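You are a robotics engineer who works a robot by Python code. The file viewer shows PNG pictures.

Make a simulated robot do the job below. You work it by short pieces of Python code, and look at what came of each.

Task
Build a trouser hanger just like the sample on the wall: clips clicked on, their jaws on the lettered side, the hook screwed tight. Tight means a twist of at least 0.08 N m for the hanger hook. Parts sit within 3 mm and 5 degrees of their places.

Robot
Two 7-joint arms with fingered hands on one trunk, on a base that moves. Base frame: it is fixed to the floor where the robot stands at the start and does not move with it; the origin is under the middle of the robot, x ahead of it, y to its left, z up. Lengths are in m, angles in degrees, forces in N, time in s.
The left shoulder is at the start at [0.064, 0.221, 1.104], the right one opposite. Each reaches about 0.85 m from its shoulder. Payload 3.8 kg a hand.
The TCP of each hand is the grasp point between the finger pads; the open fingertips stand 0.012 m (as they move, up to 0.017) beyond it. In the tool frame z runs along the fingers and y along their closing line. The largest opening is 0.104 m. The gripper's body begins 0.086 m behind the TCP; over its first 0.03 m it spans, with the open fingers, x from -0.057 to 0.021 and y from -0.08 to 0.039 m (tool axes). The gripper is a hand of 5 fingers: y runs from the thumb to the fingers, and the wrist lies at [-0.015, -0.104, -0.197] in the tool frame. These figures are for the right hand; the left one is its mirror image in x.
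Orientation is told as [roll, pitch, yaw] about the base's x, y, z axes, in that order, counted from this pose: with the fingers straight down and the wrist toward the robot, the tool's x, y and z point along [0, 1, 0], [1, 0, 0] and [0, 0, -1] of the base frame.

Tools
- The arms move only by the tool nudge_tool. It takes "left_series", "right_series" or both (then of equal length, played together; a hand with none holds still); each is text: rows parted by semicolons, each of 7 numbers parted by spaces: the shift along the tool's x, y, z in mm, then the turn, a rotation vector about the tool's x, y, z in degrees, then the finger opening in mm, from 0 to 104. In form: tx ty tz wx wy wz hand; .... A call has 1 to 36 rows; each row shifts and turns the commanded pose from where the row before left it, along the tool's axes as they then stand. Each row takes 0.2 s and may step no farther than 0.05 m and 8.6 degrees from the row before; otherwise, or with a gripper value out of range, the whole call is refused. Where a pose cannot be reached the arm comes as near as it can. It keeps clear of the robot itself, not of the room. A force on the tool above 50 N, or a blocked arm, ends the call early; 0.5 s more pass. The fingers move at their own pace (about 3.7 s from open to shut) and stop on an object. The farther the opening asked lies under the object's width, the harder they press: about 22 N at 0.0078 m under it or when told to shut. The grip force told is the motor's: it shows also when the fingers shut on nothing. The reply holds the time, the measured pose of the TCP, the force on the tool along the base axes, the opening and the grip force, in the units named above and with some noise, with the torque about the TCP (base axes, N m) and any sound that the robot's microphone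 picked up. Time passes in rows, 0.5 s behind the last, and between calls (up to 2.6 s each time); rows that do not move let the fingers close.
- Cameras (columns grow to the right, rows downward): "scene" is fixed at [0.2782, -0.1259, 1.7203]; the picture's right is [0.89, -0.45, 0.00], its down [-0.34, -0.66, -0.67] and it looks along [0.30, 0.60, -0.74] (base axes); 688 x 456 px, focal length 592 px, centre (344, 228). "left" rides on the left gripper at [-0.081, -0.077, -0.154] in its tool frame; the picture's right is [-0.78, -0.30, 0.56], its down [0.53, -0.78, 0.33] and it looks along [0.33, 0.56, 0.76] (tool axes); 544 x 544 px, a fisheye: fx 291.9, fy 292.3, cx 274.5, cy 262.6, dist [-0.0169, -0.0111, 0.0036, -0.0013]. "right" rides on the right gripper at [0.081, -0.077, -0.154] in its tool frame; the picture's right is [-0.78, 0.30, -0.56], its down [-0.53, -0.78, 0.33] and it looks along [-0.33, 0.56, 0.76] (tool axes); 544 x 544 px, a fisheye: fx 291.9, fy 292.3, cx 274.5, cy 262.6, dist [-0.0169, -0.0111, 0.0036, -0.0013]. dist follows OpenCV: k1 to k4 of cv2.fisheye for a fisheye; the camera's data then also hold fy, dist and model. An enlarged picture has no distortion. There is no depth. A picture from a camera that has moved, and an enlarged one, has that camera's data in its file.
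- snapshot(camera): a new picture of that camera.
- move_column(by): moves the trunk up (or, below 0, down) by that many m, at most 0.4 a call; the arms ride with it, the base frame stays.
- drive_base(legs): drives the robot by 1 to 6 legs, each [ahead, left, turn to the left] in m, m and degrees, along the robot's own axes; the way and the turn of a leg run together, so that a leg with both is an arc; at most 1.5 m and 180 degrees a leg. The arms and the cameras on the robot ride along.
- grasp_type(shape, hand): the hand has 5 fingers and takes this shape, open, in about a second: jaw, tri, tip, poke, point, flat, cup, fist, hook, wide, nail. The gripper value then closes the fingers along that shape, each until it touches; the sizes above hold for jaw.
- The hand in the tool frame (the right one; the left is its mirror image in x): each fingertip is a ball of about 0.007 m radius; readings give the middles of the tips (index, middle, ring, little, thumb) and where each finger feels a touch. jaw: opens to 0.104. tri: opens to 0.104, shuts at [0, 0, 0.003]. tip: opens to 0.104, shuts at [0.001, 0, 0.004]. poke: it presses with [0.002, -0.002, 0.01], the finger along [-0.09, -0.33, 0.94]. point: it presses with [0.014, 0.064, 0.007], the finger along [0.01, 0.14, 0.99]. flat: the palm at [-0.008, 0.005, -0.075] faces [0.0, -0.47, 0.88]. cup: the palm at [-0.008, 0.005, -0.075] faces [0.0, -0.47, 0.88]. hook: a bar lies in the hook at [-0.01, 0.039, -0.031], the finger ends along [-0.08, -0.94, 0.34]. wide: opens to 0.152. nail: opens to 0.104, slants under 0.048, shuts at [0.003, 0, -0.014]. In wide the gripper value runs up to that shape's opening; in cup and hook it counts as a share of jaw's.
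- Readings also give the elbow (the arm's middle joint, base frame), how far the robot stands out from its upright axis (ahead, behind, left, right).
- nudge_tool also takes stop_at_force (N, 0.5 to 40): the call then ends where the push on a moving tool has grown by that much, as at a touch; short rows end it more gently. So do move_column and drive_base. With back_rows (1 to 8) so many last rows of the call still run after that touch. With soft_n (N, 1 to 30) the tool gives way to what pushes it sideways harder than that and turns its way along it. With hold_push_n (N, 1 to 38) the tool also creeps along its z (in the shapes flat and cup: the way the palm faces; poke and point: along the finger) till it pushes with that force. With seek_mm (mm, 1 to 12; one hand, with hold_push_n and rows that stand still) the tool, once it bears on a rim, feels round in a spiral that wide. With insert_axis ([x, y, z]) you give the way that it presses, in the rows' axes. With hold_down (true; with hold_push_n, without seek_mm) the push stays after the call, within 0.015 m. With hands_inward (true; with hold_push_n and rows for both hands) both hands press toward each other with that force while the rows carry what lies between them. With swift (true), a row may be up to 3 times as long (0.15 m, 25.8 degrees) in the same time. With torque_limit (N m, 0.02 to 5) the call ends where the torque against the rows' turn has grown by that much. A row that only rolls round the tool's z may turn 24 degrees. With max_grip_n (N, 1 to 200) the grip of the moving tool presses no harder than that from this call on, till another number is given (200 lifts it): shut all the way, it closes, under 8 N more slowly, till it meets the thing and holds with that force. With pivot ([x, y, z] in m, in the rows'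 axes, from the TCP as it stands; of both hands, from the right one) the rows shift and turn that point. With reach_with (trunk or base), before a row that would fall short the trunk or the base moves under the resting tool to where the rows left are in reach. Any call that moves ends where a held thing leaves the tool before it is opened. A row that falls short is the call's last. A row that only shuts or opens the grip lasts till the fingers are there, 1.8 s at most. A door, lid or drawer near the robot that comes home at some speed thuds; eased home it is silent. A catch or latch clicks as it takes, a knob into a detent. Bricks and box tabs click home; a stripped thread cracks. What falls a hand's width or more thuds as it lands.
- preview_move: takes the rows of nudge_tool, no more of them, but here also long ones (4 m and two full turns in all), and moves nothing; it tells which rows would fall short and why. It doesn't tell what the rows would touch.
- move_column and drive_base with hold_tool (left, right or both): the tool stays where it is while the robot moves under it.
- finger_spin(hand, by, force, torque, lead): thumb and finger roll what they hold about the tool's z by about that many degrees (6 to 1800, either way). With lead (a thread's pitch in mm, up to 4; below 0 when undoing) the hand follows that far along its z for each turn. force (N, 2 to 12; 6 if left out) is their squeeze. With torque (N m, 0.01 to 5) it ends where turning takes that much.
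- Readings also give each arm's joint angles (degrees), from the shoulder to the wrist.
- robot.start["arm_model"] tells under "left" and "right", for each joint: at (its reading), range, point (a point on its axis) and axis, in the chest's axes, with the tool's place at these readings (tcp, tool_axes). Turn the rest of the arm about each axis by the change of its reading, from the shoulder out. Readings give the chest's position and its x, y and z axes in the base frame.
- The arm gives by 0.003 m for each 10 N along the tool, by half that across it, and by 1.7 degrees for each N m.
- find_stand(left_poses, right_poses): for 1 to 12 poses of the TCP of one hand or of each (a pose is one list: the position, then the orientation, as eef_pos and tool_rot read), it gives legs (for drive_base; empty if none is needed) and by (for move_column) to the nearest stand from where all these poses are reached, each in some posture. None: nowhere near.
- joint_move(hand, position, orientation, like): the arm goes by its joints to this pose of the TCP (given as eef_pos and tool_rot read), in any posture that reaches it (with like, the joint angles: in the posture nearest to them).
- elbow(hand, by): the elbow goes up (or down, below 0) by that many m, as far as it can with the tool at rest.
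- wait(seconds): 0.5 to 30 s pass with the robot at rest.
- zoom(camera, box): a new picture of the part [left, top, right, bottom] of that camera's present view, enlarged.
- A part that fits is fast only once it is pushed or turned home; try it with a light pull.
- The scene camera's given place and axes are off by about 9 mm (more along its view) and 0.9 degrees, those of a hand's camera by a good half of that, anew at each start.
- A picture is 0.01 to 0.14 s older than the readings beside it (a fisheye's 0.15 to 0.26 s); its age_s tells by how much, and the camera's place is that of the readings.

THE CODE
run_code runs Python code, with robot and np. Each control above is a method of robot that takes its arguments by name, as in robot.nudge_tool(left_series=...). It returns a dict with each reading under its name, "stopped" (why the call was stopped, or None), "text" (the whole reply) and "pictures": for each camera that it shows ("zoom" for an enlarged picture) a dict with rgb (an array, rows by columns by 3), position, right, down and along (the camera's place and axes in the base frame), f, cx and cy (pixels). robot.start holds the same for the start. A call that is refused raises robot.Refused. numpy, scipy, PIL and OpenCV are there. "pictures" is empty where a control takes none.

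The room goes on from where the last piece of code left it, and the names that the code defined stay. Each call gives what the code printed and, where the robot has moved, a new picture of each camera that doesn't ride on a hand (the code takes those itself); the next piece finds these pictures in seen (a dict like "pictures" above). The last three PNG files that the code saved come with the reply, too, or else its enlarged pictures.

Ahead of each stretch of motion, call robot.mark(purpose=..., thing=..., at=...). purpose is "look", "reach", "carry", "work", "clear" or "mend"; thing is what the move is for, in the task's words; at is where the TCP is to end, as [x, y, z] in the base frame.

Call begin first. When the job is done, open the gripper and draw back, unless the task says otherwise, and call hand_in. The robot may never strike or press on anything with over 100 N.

Request:
begin()

```text
The code runs in /workdir/runs/start0.
clock: 0.0
left_eef_pos: [0.3395, 0.4252, 1.0931]
left_tool_rot: [0.0, 0.1, 0.0]
left_contact_force: [-0.3, -0.1, -0.3]
left_moment: [0.01, -0.01, -0.01]
left_finger_gap: 0.1036
left_gripper_force: 0.0
left_shape: jaw
left_fingertips: [[-0.0055, 0.0581, 0.0025], [0.0112, 0.059, 0.0035], [0.028, 0.0597, 0.0002], [0.0432, 0.0574, -0.0189], [0.0003, -0.0591, 0.0023]]
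left_joint angles: [11.4, 65.2, 56.5, 126.3, 83.4, -115.2, 16.5]
left_elbow: [0.0831, 0.4989, 1.0019]
right_eef_pos: [0.5224, 0.0444, 1.1711]
right_tool_rot: [0.0, -0.1, -0.1]
right_contact_force: [-0.3, 0.8, -0.5]
right_moment: [0.0, 0.01, -0.01]
right_finger_gap: 0.1036
right_gripper_force: 0.2
right_shape: jaw
right_fingertips: [[0.0063, 0.0581, 0.0027], [-0.0111, 0.0586, 0.0037], [-0.0277, 0.0591, 0.0004], [-0.0436, 0.0571, -0.0189], [0.0001, -0.0587, 0.0018]]
right_joint angles: [119.2, 10.4, -66.3, 82.2, -111.9, 106.3, -115.2]
right_elbow: [0.3381, -0.2436, 1.2078]
trunk travel left (down, up): [-0.186, 0.27]
robot x, y, heading: [-0.0017, 0.0046, -0.4]
stands out: [0.598, 0.316, 0.564, 0.32]
chest position: [0.0255, -0.0008, 1.111]
chest axes: [[0.9817, 0.0, -0.1907], [0.0, 1.0, -0.0001], [0.1907, 0.0001, 0.9817]]
at 0 s; pictures: scene
```

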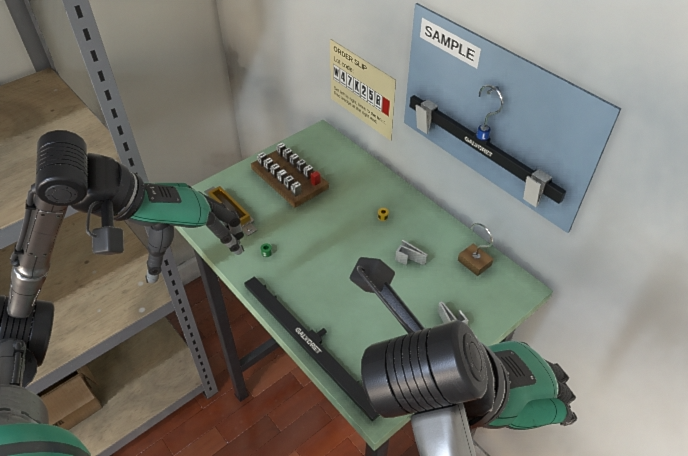

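```python
from PIL import Image
import os
def save(p,name):
    Image.fromarray(p['rgb']).save(name)
print(robot.start.keys())
print({k:(v if k!='rgb' else v.shape) for k,v in robot.start['pictures']['scene'].items()})
r=robot.zoom(camera='scene',box=[400,60,590,230]); 
print({k:(v if k!='rgb' else v.shape) for k,v in r['pictures']['zoom'].items()})
r=robot.zoom(camera='scene',box=[360,190,520,340])
r=robot.zoom(camera='scene',box=[230,230,400,430])
print(robot.start['arm_model'])
```

```text
dict_keys(['stopped', 'text', 'clock', 'left_eef_pos', 'left_tool_rot', 'left_contact_force', 'left_moment', 'left_finger_gap', 'left_gripper_force', 'left_shape', 'left_fingertips', 'left_joint angles', 'left_elbow', 'right_eef_pos', 'right_tool_rot', 'right_contact_force', 'right_moment', 'right_finger_gap', 'right_gripper_force', 'right_shape', 'right_fingertips', 'right_joint angles', 'right_elbow', 'trunk travel left (down, up)', 'robot x, y, heading', 'stands out', 'chest position', 'chest axes', 'pictures', 'arm_model'])
{'position': array([ 0.2782, -0.1259,  1.7203]), 'right': array([ 0.8912, -0.4537,  0.    ]), 'down': array([-0.3364, -0.6608, -0.671 ]), 'along': array([ 0.3044,  0.598 , -0.7415]), 'f': 591.8, 'cx': 344.0, 'cy': 228.0, 'age_s': 0.047, 'rgb': (456, 688, 3)}
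{'position': array([ 0.2782, -0.1259,  1.7203]), 'right': array([ 0.8912, -0.4537,  0.    ]), 'down': array([-0.3364, -0.6608, -0.671 ]), 'along': array([ 0.3044,  0.598 , -0.7415]), 'f': 1587.5, 'cx': -61.0, 'cy': 450.6, 'age_s': 0.047, 'rgb': (456, 688, 3)}
{'left': {'at': [11.45, 65.22, 56.52, 126.35, 83.36, -115.17, 16.47], 'range': [[-66.0, 170.0], [-23.0, 147.0], [-147.0, 147.0], [2.0, 144.0], [-164.0, 164.0], [-115.0, 115.0], [-172.0, 172.0]], 'point': [[0.0397, 0.1519, 0.0002], [0.0397, 0.221, 0.0002], [0.047, 0.3005, -0.0357], [0.0755, 0.4964, -0.0945], [0.1122, 0.4973, 0.0082], [0.1712, 0.44, 0.2155], [0.2121, 0.44, 0.1787]], 'axis': [[0.0, -1.0, -0.0001], [0.9801, 0.0, 0.1987], [-0.0832, -0.908, 0.4106], [0.917, -0.2311, -0.3251], [-0.2649, 0.2566, -0.9295], [-0.1902, -0.9589, -0.2106], [-0.743, 0.0004, 0.6693]], 'slides': [False, False, False, False, False, False, False], 'tcp': [0.3113, 0.425, 0.0418], 'tool_axes': [[0.0004, 1.0, -0.0001], [0.9817, -0.0003, 0.1905], [0.1905, -0.0002, -0.9817]]}, 'right': {'at': [119.24, 10.36, -66.35, 82.18, -111.85, 106.32, -115.22], 'range': [[-66.0, 170.0], [-23.0, 147.0], [-147.0, 147.0], [2.0, 144.0], [-164.0, 164.0], [-115.0, 115.0], [-172.0, 172.0]], 'point': [[0.0397, -0.1522, 0.0002], [0.0397, -0.2212, 0.0002], [0.1149, -0.237, 0.0423], [0.2888, -0.2471, 0.1533], [0.3209, -0.1649, 0.2173], [0.3354, 0.0287, 0.327], [0.3763, 0.0287, 0.2902]], 'axis': [[0.0, -1.0, -0.0001], [0.4887, 0.0001, -0.8725], [0.8582, -0.1799, 0.4807], [-0.5106, -0.3947, 0.7639], [0.065, 0.8681, 0.492], [-0.6057, 0.4262, -0.6719], [0.7428, 0.0003, -0.6695]], 'slides': [False, False, False, False, False, False, False], 'tcp': [0.4755, 0.0438, 0.1533], 'tool_axes': [[-0.0002, 1.0, 0.0002], [0.9817, 0.0001, 0.1903], [0.1903, 0.0002, -0.9817]]}}
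at 0 s; pictures: 002_zoom.png, 003_zoom.png, 004_zoom.png
```

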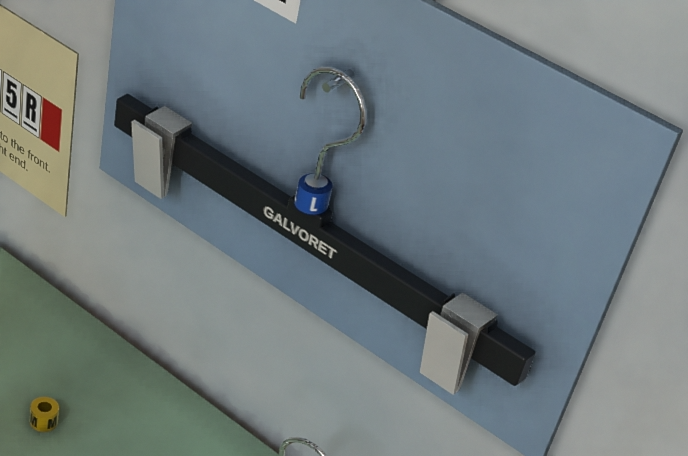

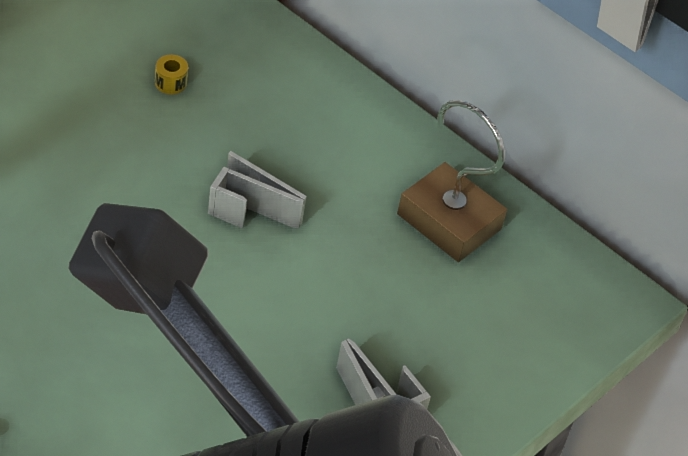

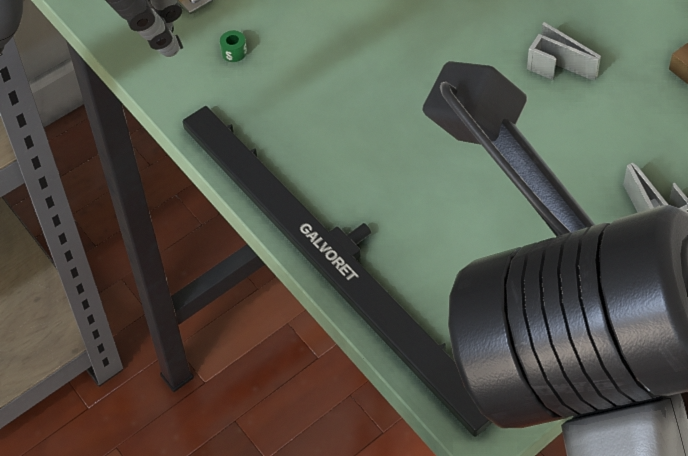

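```python
rl=robot.snapshot(camera='left'); rr=robot.snapshot(camera='right')
PL0=rl['pictures']['left']; PR0=rr['pictures']['right']
for p in (PL0,PR0): print({k:(v if k!='rgb' else v.shape) for k,v in p.items()})
Image.fromarray(PL0['rgb']).resize((1088,1088),Image.LANCZOS).save('l.png');Image.fromarray(PR0['rgb']).resize((1088,1088),Image.LANCZOS).save('r.png')
z=robot.zoom(camera='scene',box=[315,30,415,150])['pictures']['zoom']; save(z,'z.png')
```

```text
{'position': array([0.2611, 0.3442, 1.2474]), 'right': array([-0.2969, -0.7772, -0.5548]), 'down': array([-0.7775,  0.534 , -0.3321]), 'along': array([ 0.5544,  0.3328, -0.7628]), 'f': 291.9, 'cx': 274.5, 'cy': 262.6, 'fy': 292.3, 'dist': array([-0.0169, -0.0111,  0.0036, -0.0013]), 'model': 'fisheye', 'age_s': 0.179, 'rgb': (544, 544, 3)}
{'position': array([0.4432, 0.1257, 1.3249]), 'right': array([ 0.296 , -0.7754,  0.5577]), 'down': array([-0.7766, -0.5353, -0.3321]), 'along': array([ 0.556 , -0.335 , -0.7607]), 'f': 291.9, 'cx': 274.5, 'cy': 262.6, 'fy': 292.3, 'dist': array([-0.0169, -0.0111,  0.0036, -0.0013]), 'model': 'fisheye', 'age_s': 0.204, 'rgb': (544, 544, 3)}
at 0 s; pictures: l.png, r.png, z.png
```

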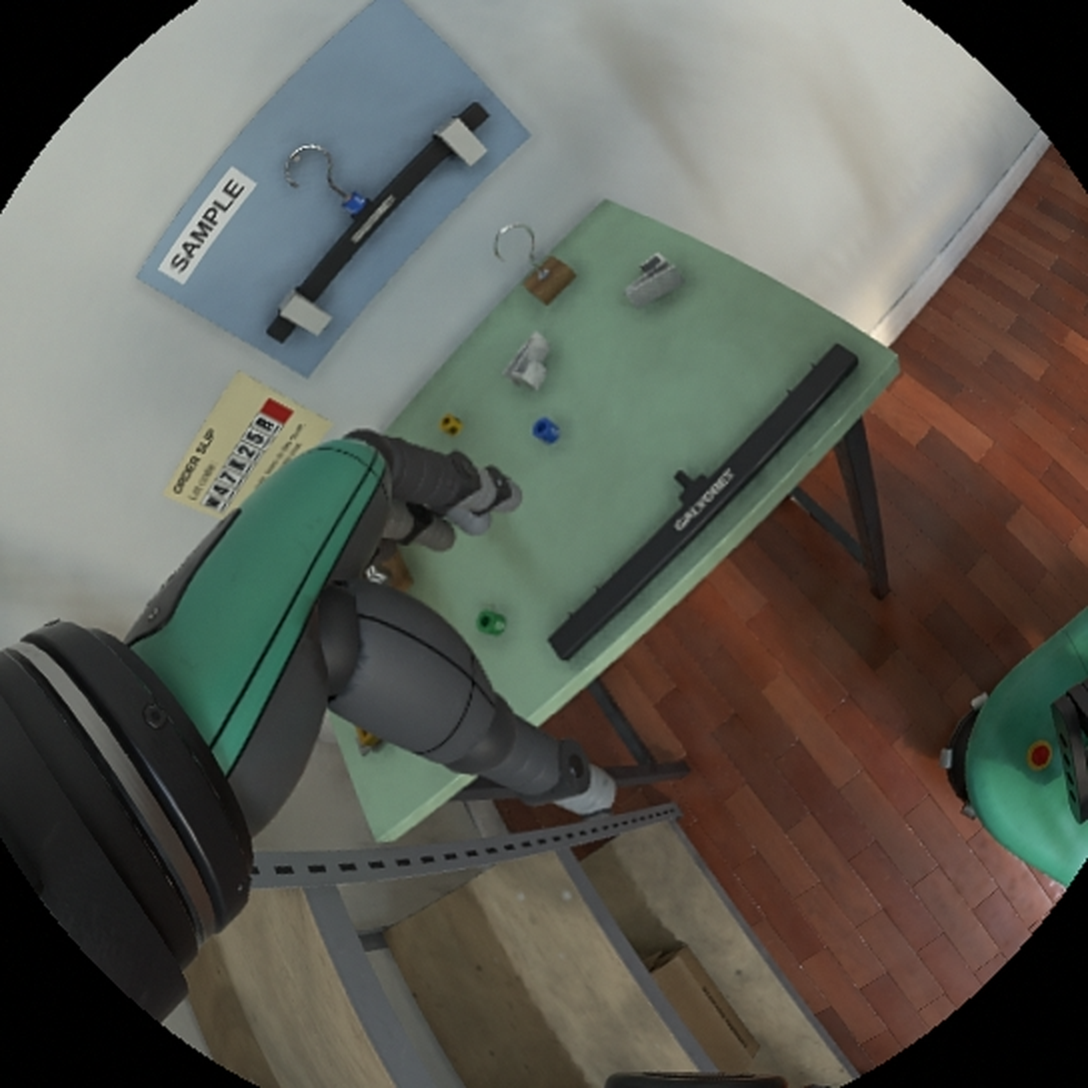

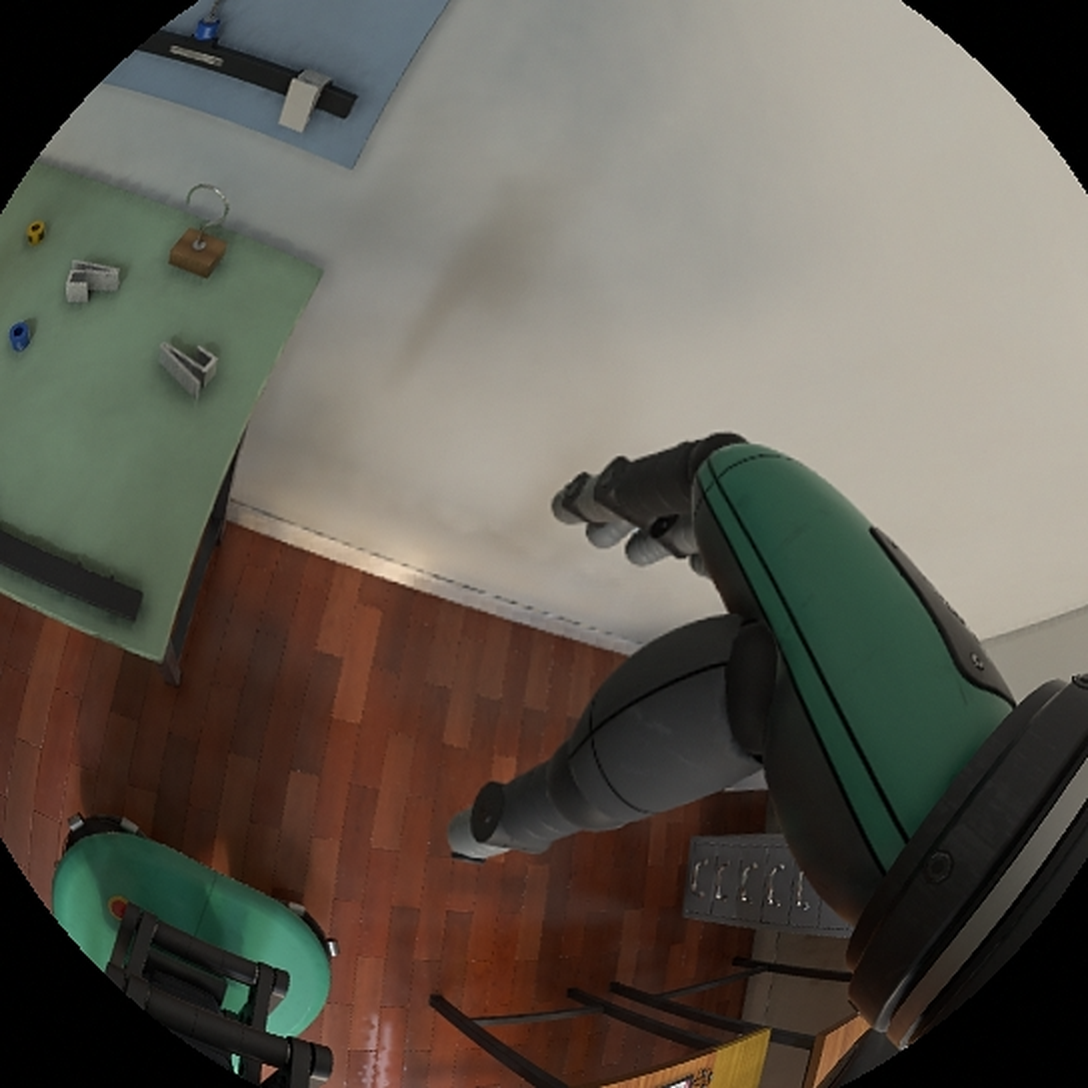

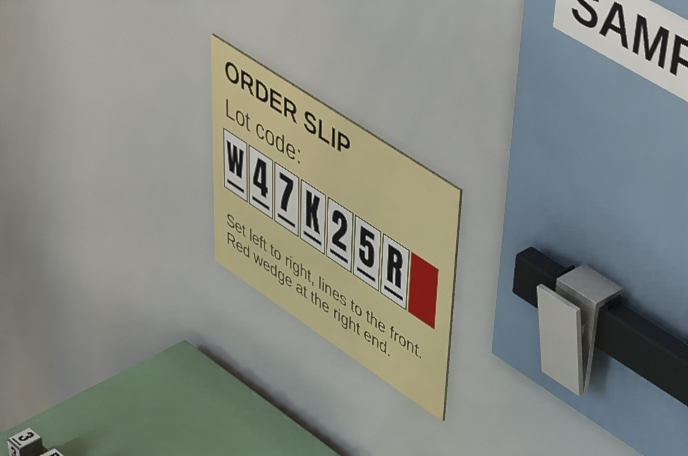

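```python
import cv2
from scipy.spatial.transform import Rotation as Rot
def ray(p,u,v):
    if p.get('model')=='fisheye':
        K=np.array([[p['f'],0,p['cx']],[0,p['fy'],p['cy']],[0,0,1.]])
        x,y=cv2.fisheye.undistortPoints(np.array([[[u,v]]],float),K,np.array(p['dist'],float))[0,0]
    else:
        x=(u-p['cx'])/p['f']; y=(v-p['cy'])/p.get('fy',p['f'])
    d=x*np.array(p['right'])+y*np.array(p['down'])+np.array(p['along'])
    return np.array(p['position'],float), d/np.linalg.norm(d)
def proj(p,X):
    d=np.array(X,float)-p['position']; c=np.array([d@p['right'],d@p['down'],d@p['along']])
    if p.get('model')=='fisheye':
        r=np.hypot(c[0],c[1]); th=np.arctan2(r,c[2]); k=p['dist']
        td=th*(1+k[0]*th**2+k[1]*th**4+k[2]*th**6+k[3]*th**8)
        return np.array([p['cx']+p['f']*td*c[0]/r,p['cy']+p['fy']*td*c[1]/r])
    return np.array([p['cx']+p['f']*c[0]/c[2],p['cy']+p.get('fy',p['f'])*c[1]/c[2]])
def onz(p,u,v,z):
    o,d=ray(p,u,v); return o+d*(z-o[2])/d[2]
def tri(*obs):
    A=np.zeros((3,3)); b=np.zeros(3); R=[]
    for p,u,v in obs:
        o,d=ray(p,u,v); M=np.eye(3)-np.outer(d,d); A+=M; b+=M@o; R.append((o,M))
    X=np.linalg.solve(A,b); return X,[round(1000*np.linalg.norm(M@(X-o)),1) for o,M in R]
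def Z(cam,box,name=None,sc=1):
    p=robot.zoom(camera=cam,box=[int(b) for b in box])['pictures']['zoom']
    if name:
        im=Image.fromarray(p['rgb'])
        if sc!=1: im=im.resize((int(im.width*sc),int(im.height*sc)),Image.LANCZOS)
        im.save(name)
    return p
np.set_printoptions(precision=4,suppress=True)
S0=robot.start['pictures']['scene']
zs1=Z('scene',[505,160,575,215],'a.png',1.5)
zs2=Z('scene',[385,230,440,272],'b.png',1.5)
zs3=Z('scene',[455,110,515,165],'c.png',1.5)
```

```text
at 0 s; pictures: a.png, b.png, c.png
```

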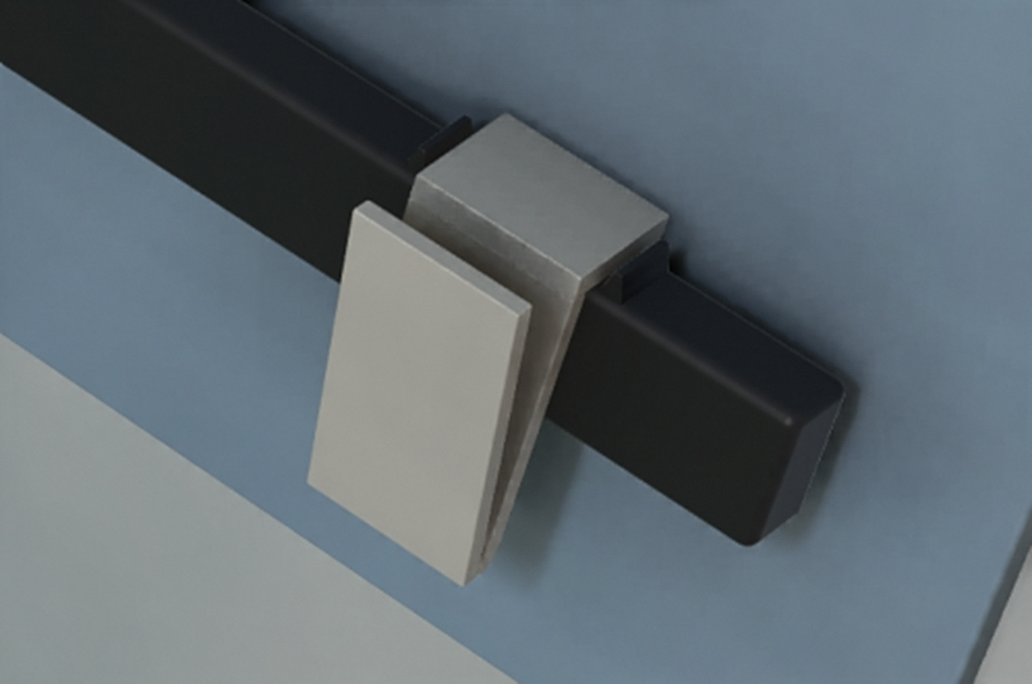

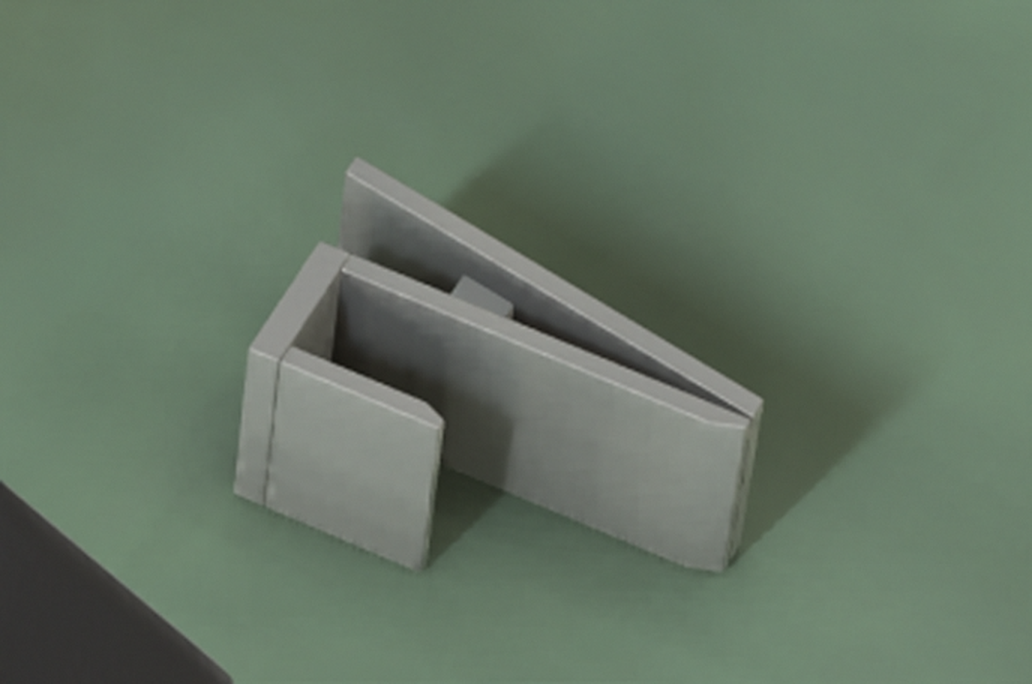

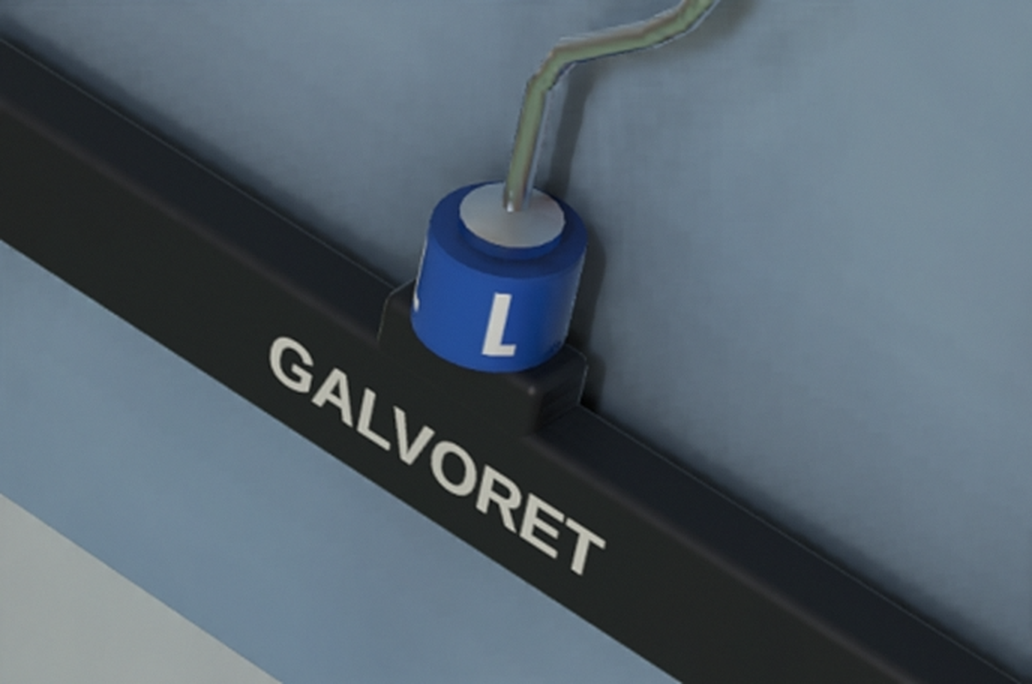

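```python
zs4=Z('scene',[290,315,345,360],'a.png',1.5)
zs5=Z('scene',[235,268,300,315],'b.png',1.5)
zs6=Z('scene',[445,215,510,280],'c.png',1.5)
```

```text
at 0 s; pictures: a.png, b.png, c.png
```

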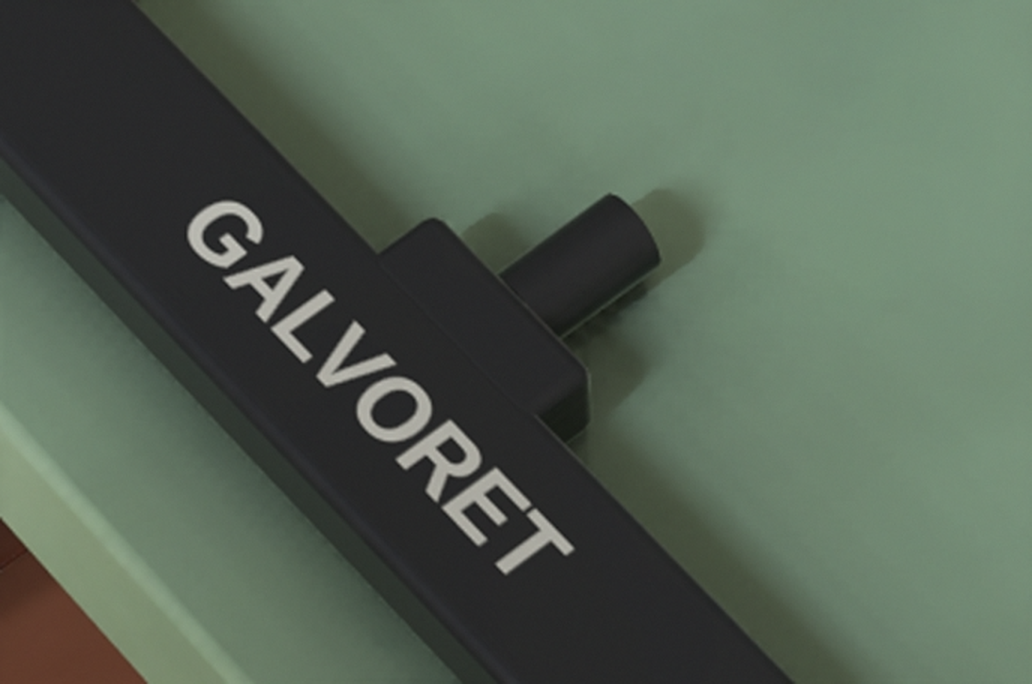

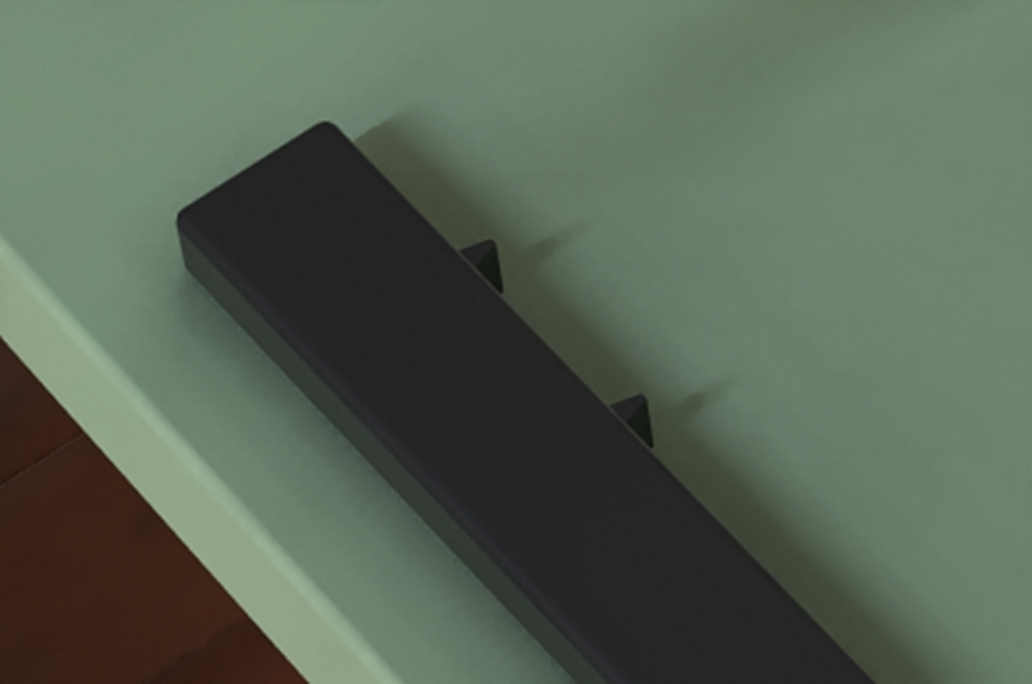

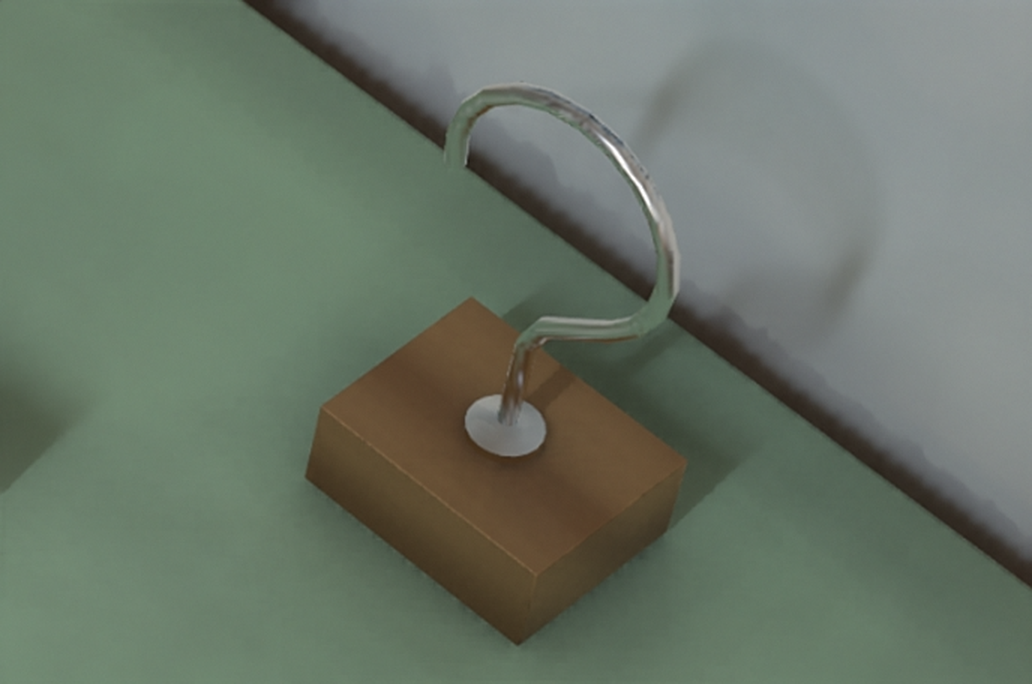

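```python
zr1=Z('right',[65,155,125,215],'a.png',1.5)
zr2=Z('right',[0,85,125,195],'b.png',1.5)
zr3=Z('right',[120,15,190,85],'c.png',1.5)
```

```text
at 0 s; pictures: a.png, b.png, c.png
```

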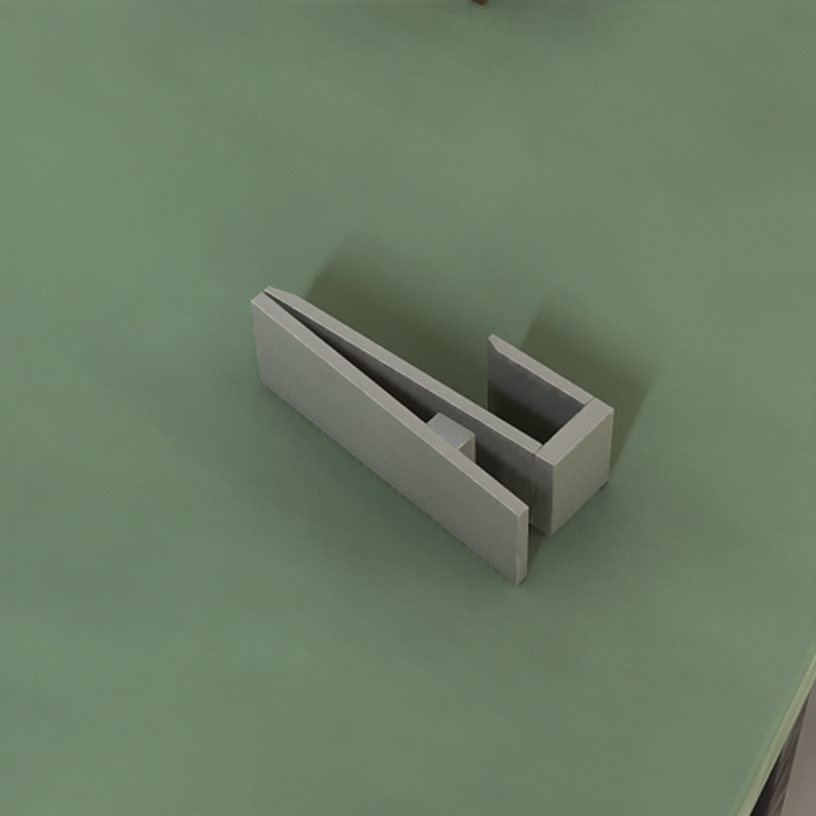

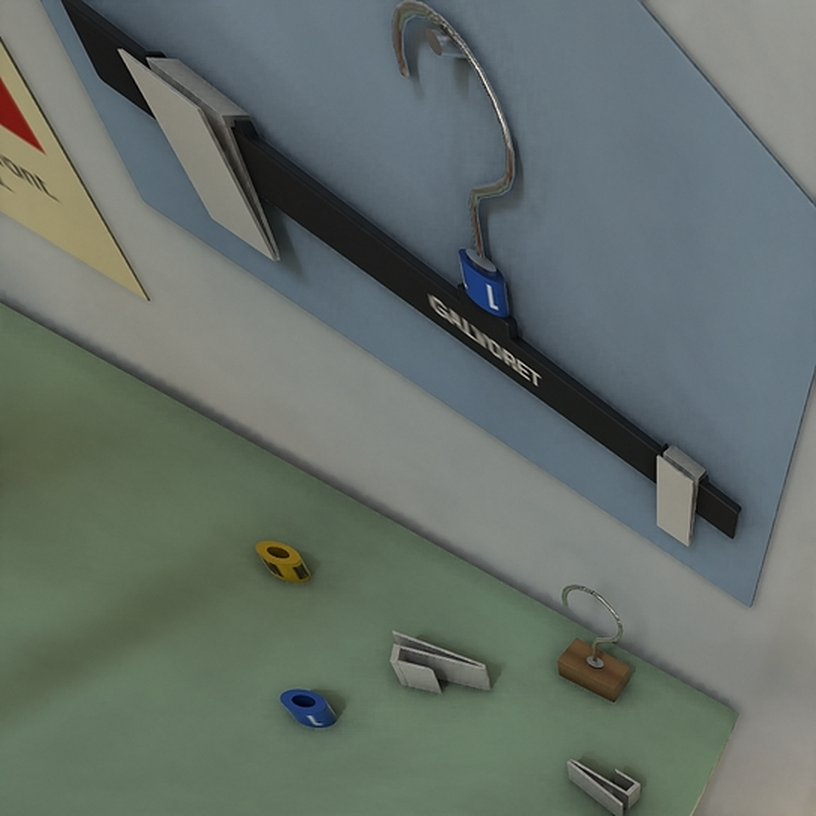

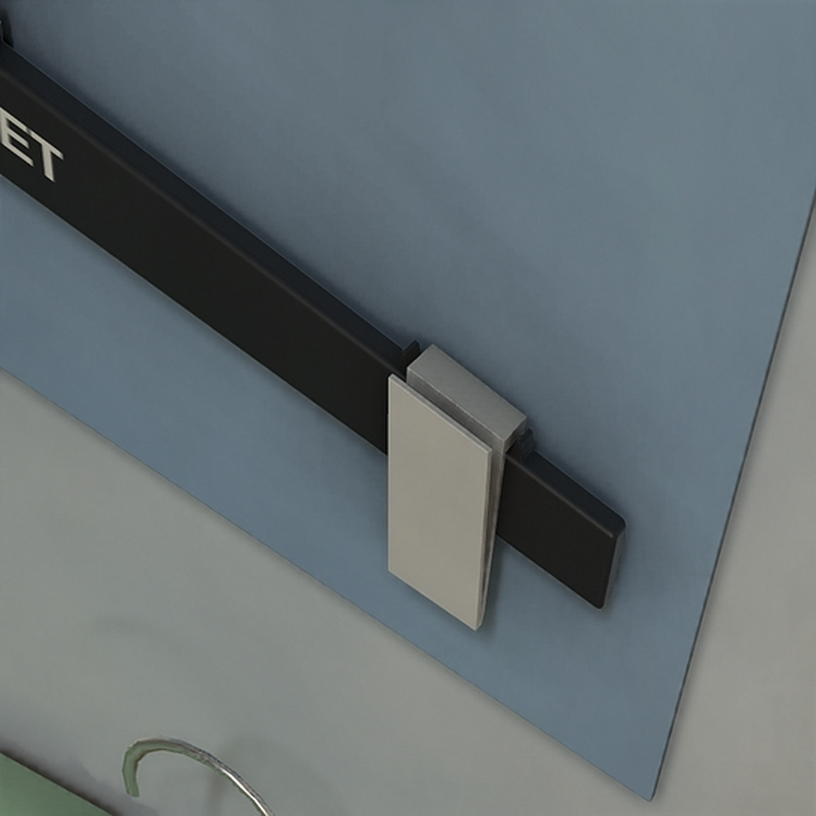

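```python
zl1=Z('left',[235,100,350,230],'a.png',2)
zl2=Z('left',[360,155,460,255],'b.png',2)
zl3=Z('left',[260,220,380,340],'c.png',2)
```

```text
at 0 s; pictures: a.png, b.png, c.png
```

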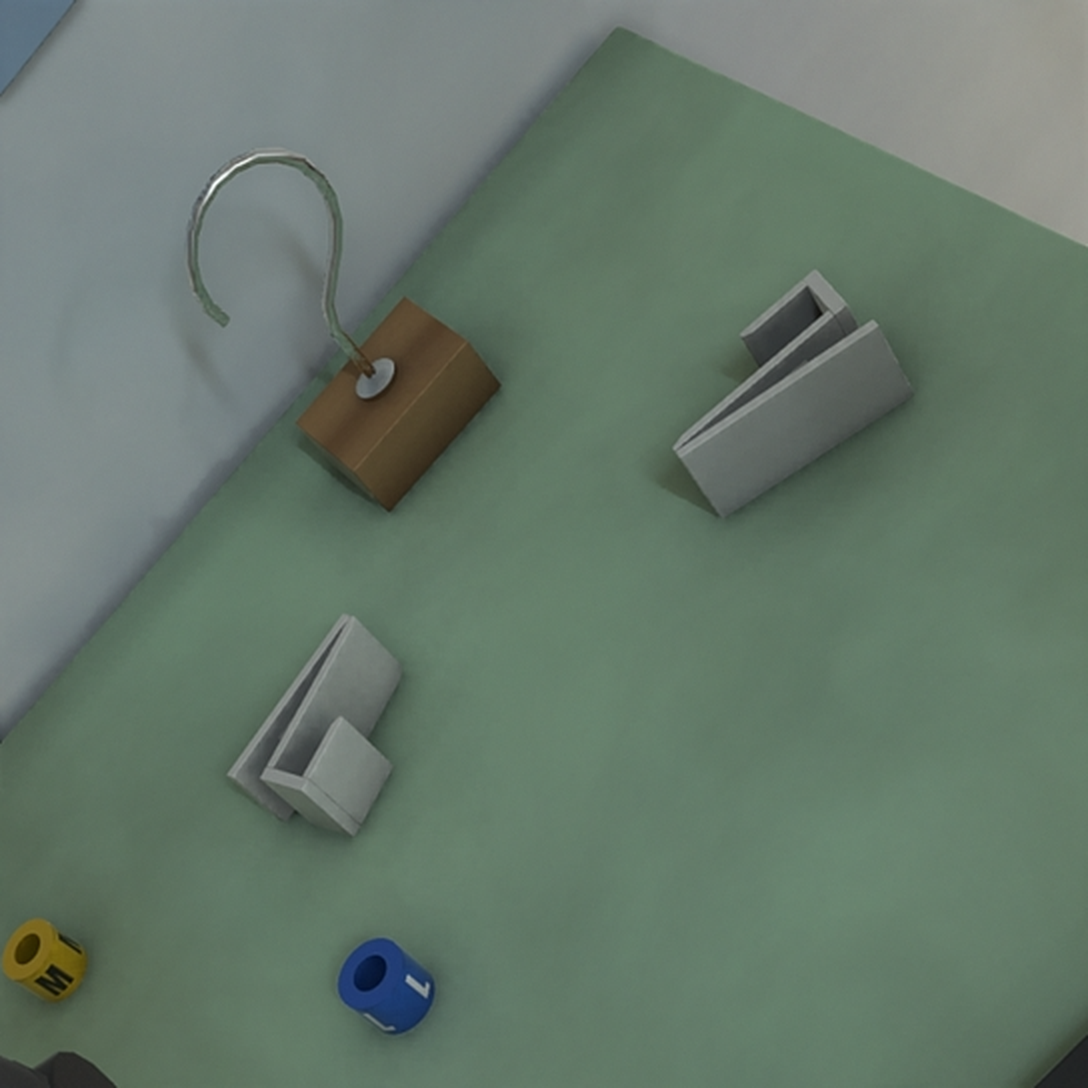

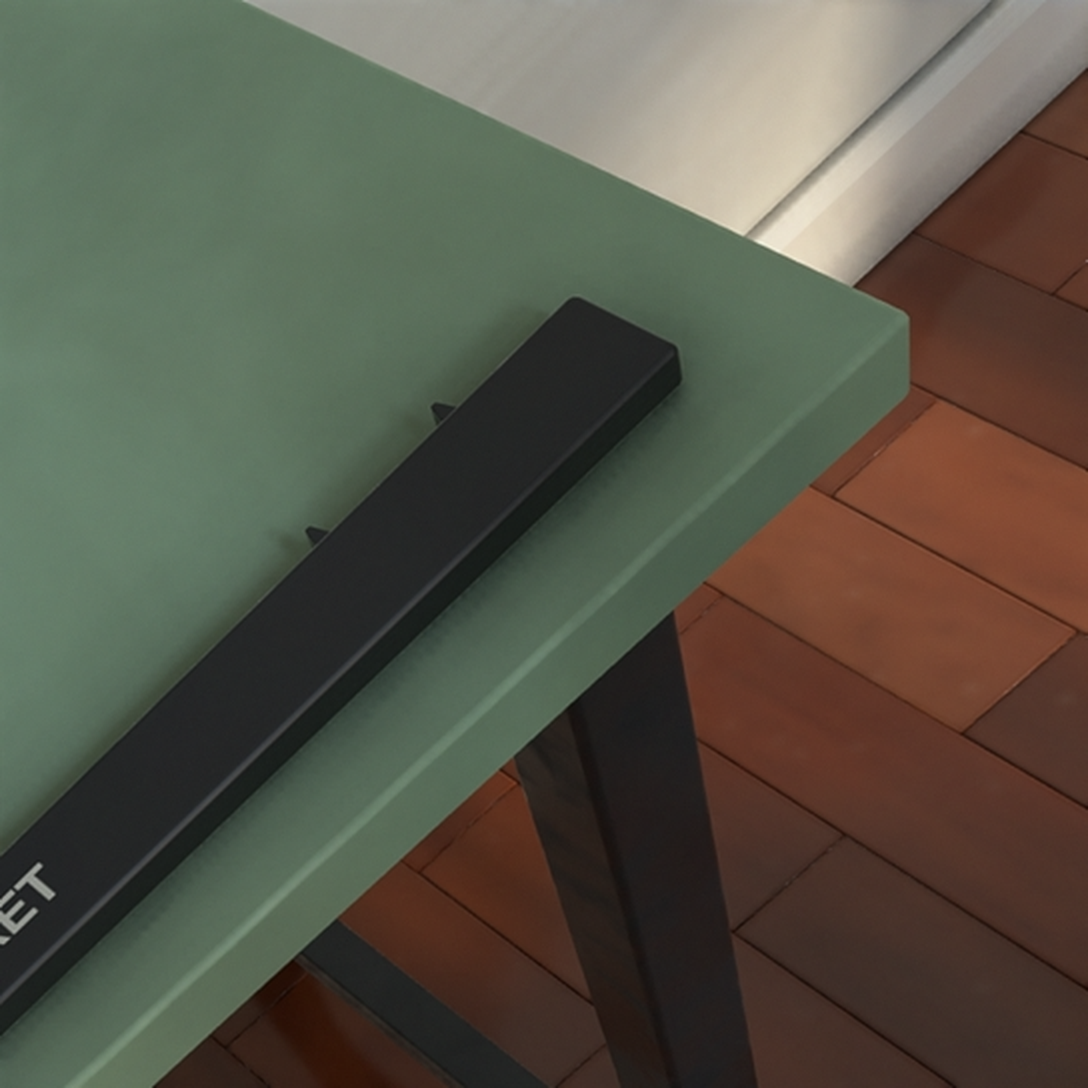

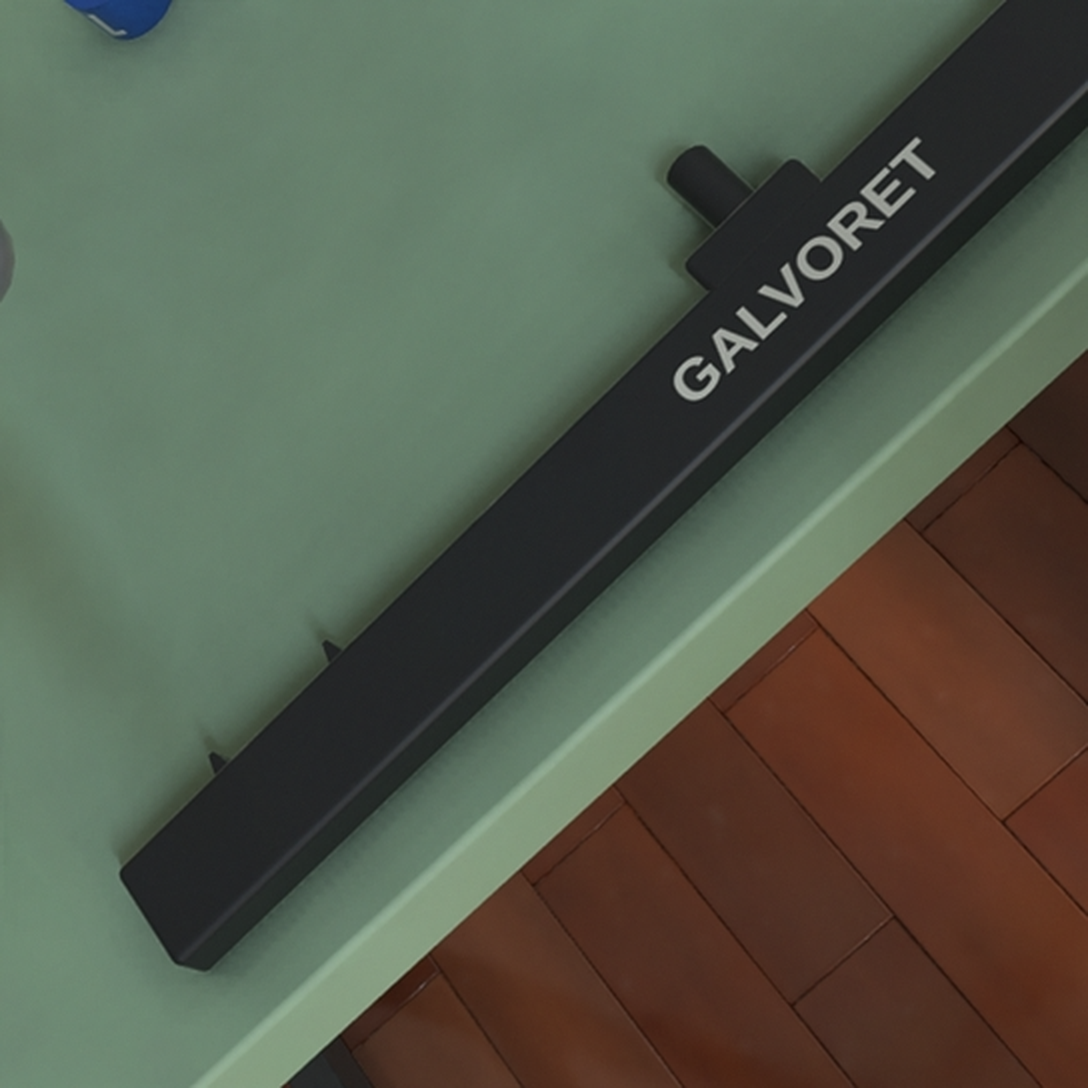

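```python
zr4=Z('right',[22,115,72,165],'a.png',2)
zr5=Z('right',[72,85,132,145],'b.png',2)
zr6=Z('right',[20,265,100,345],'c.png',2)
```

```text
at 0 s; pictures: a.png, b.png, c.png
```

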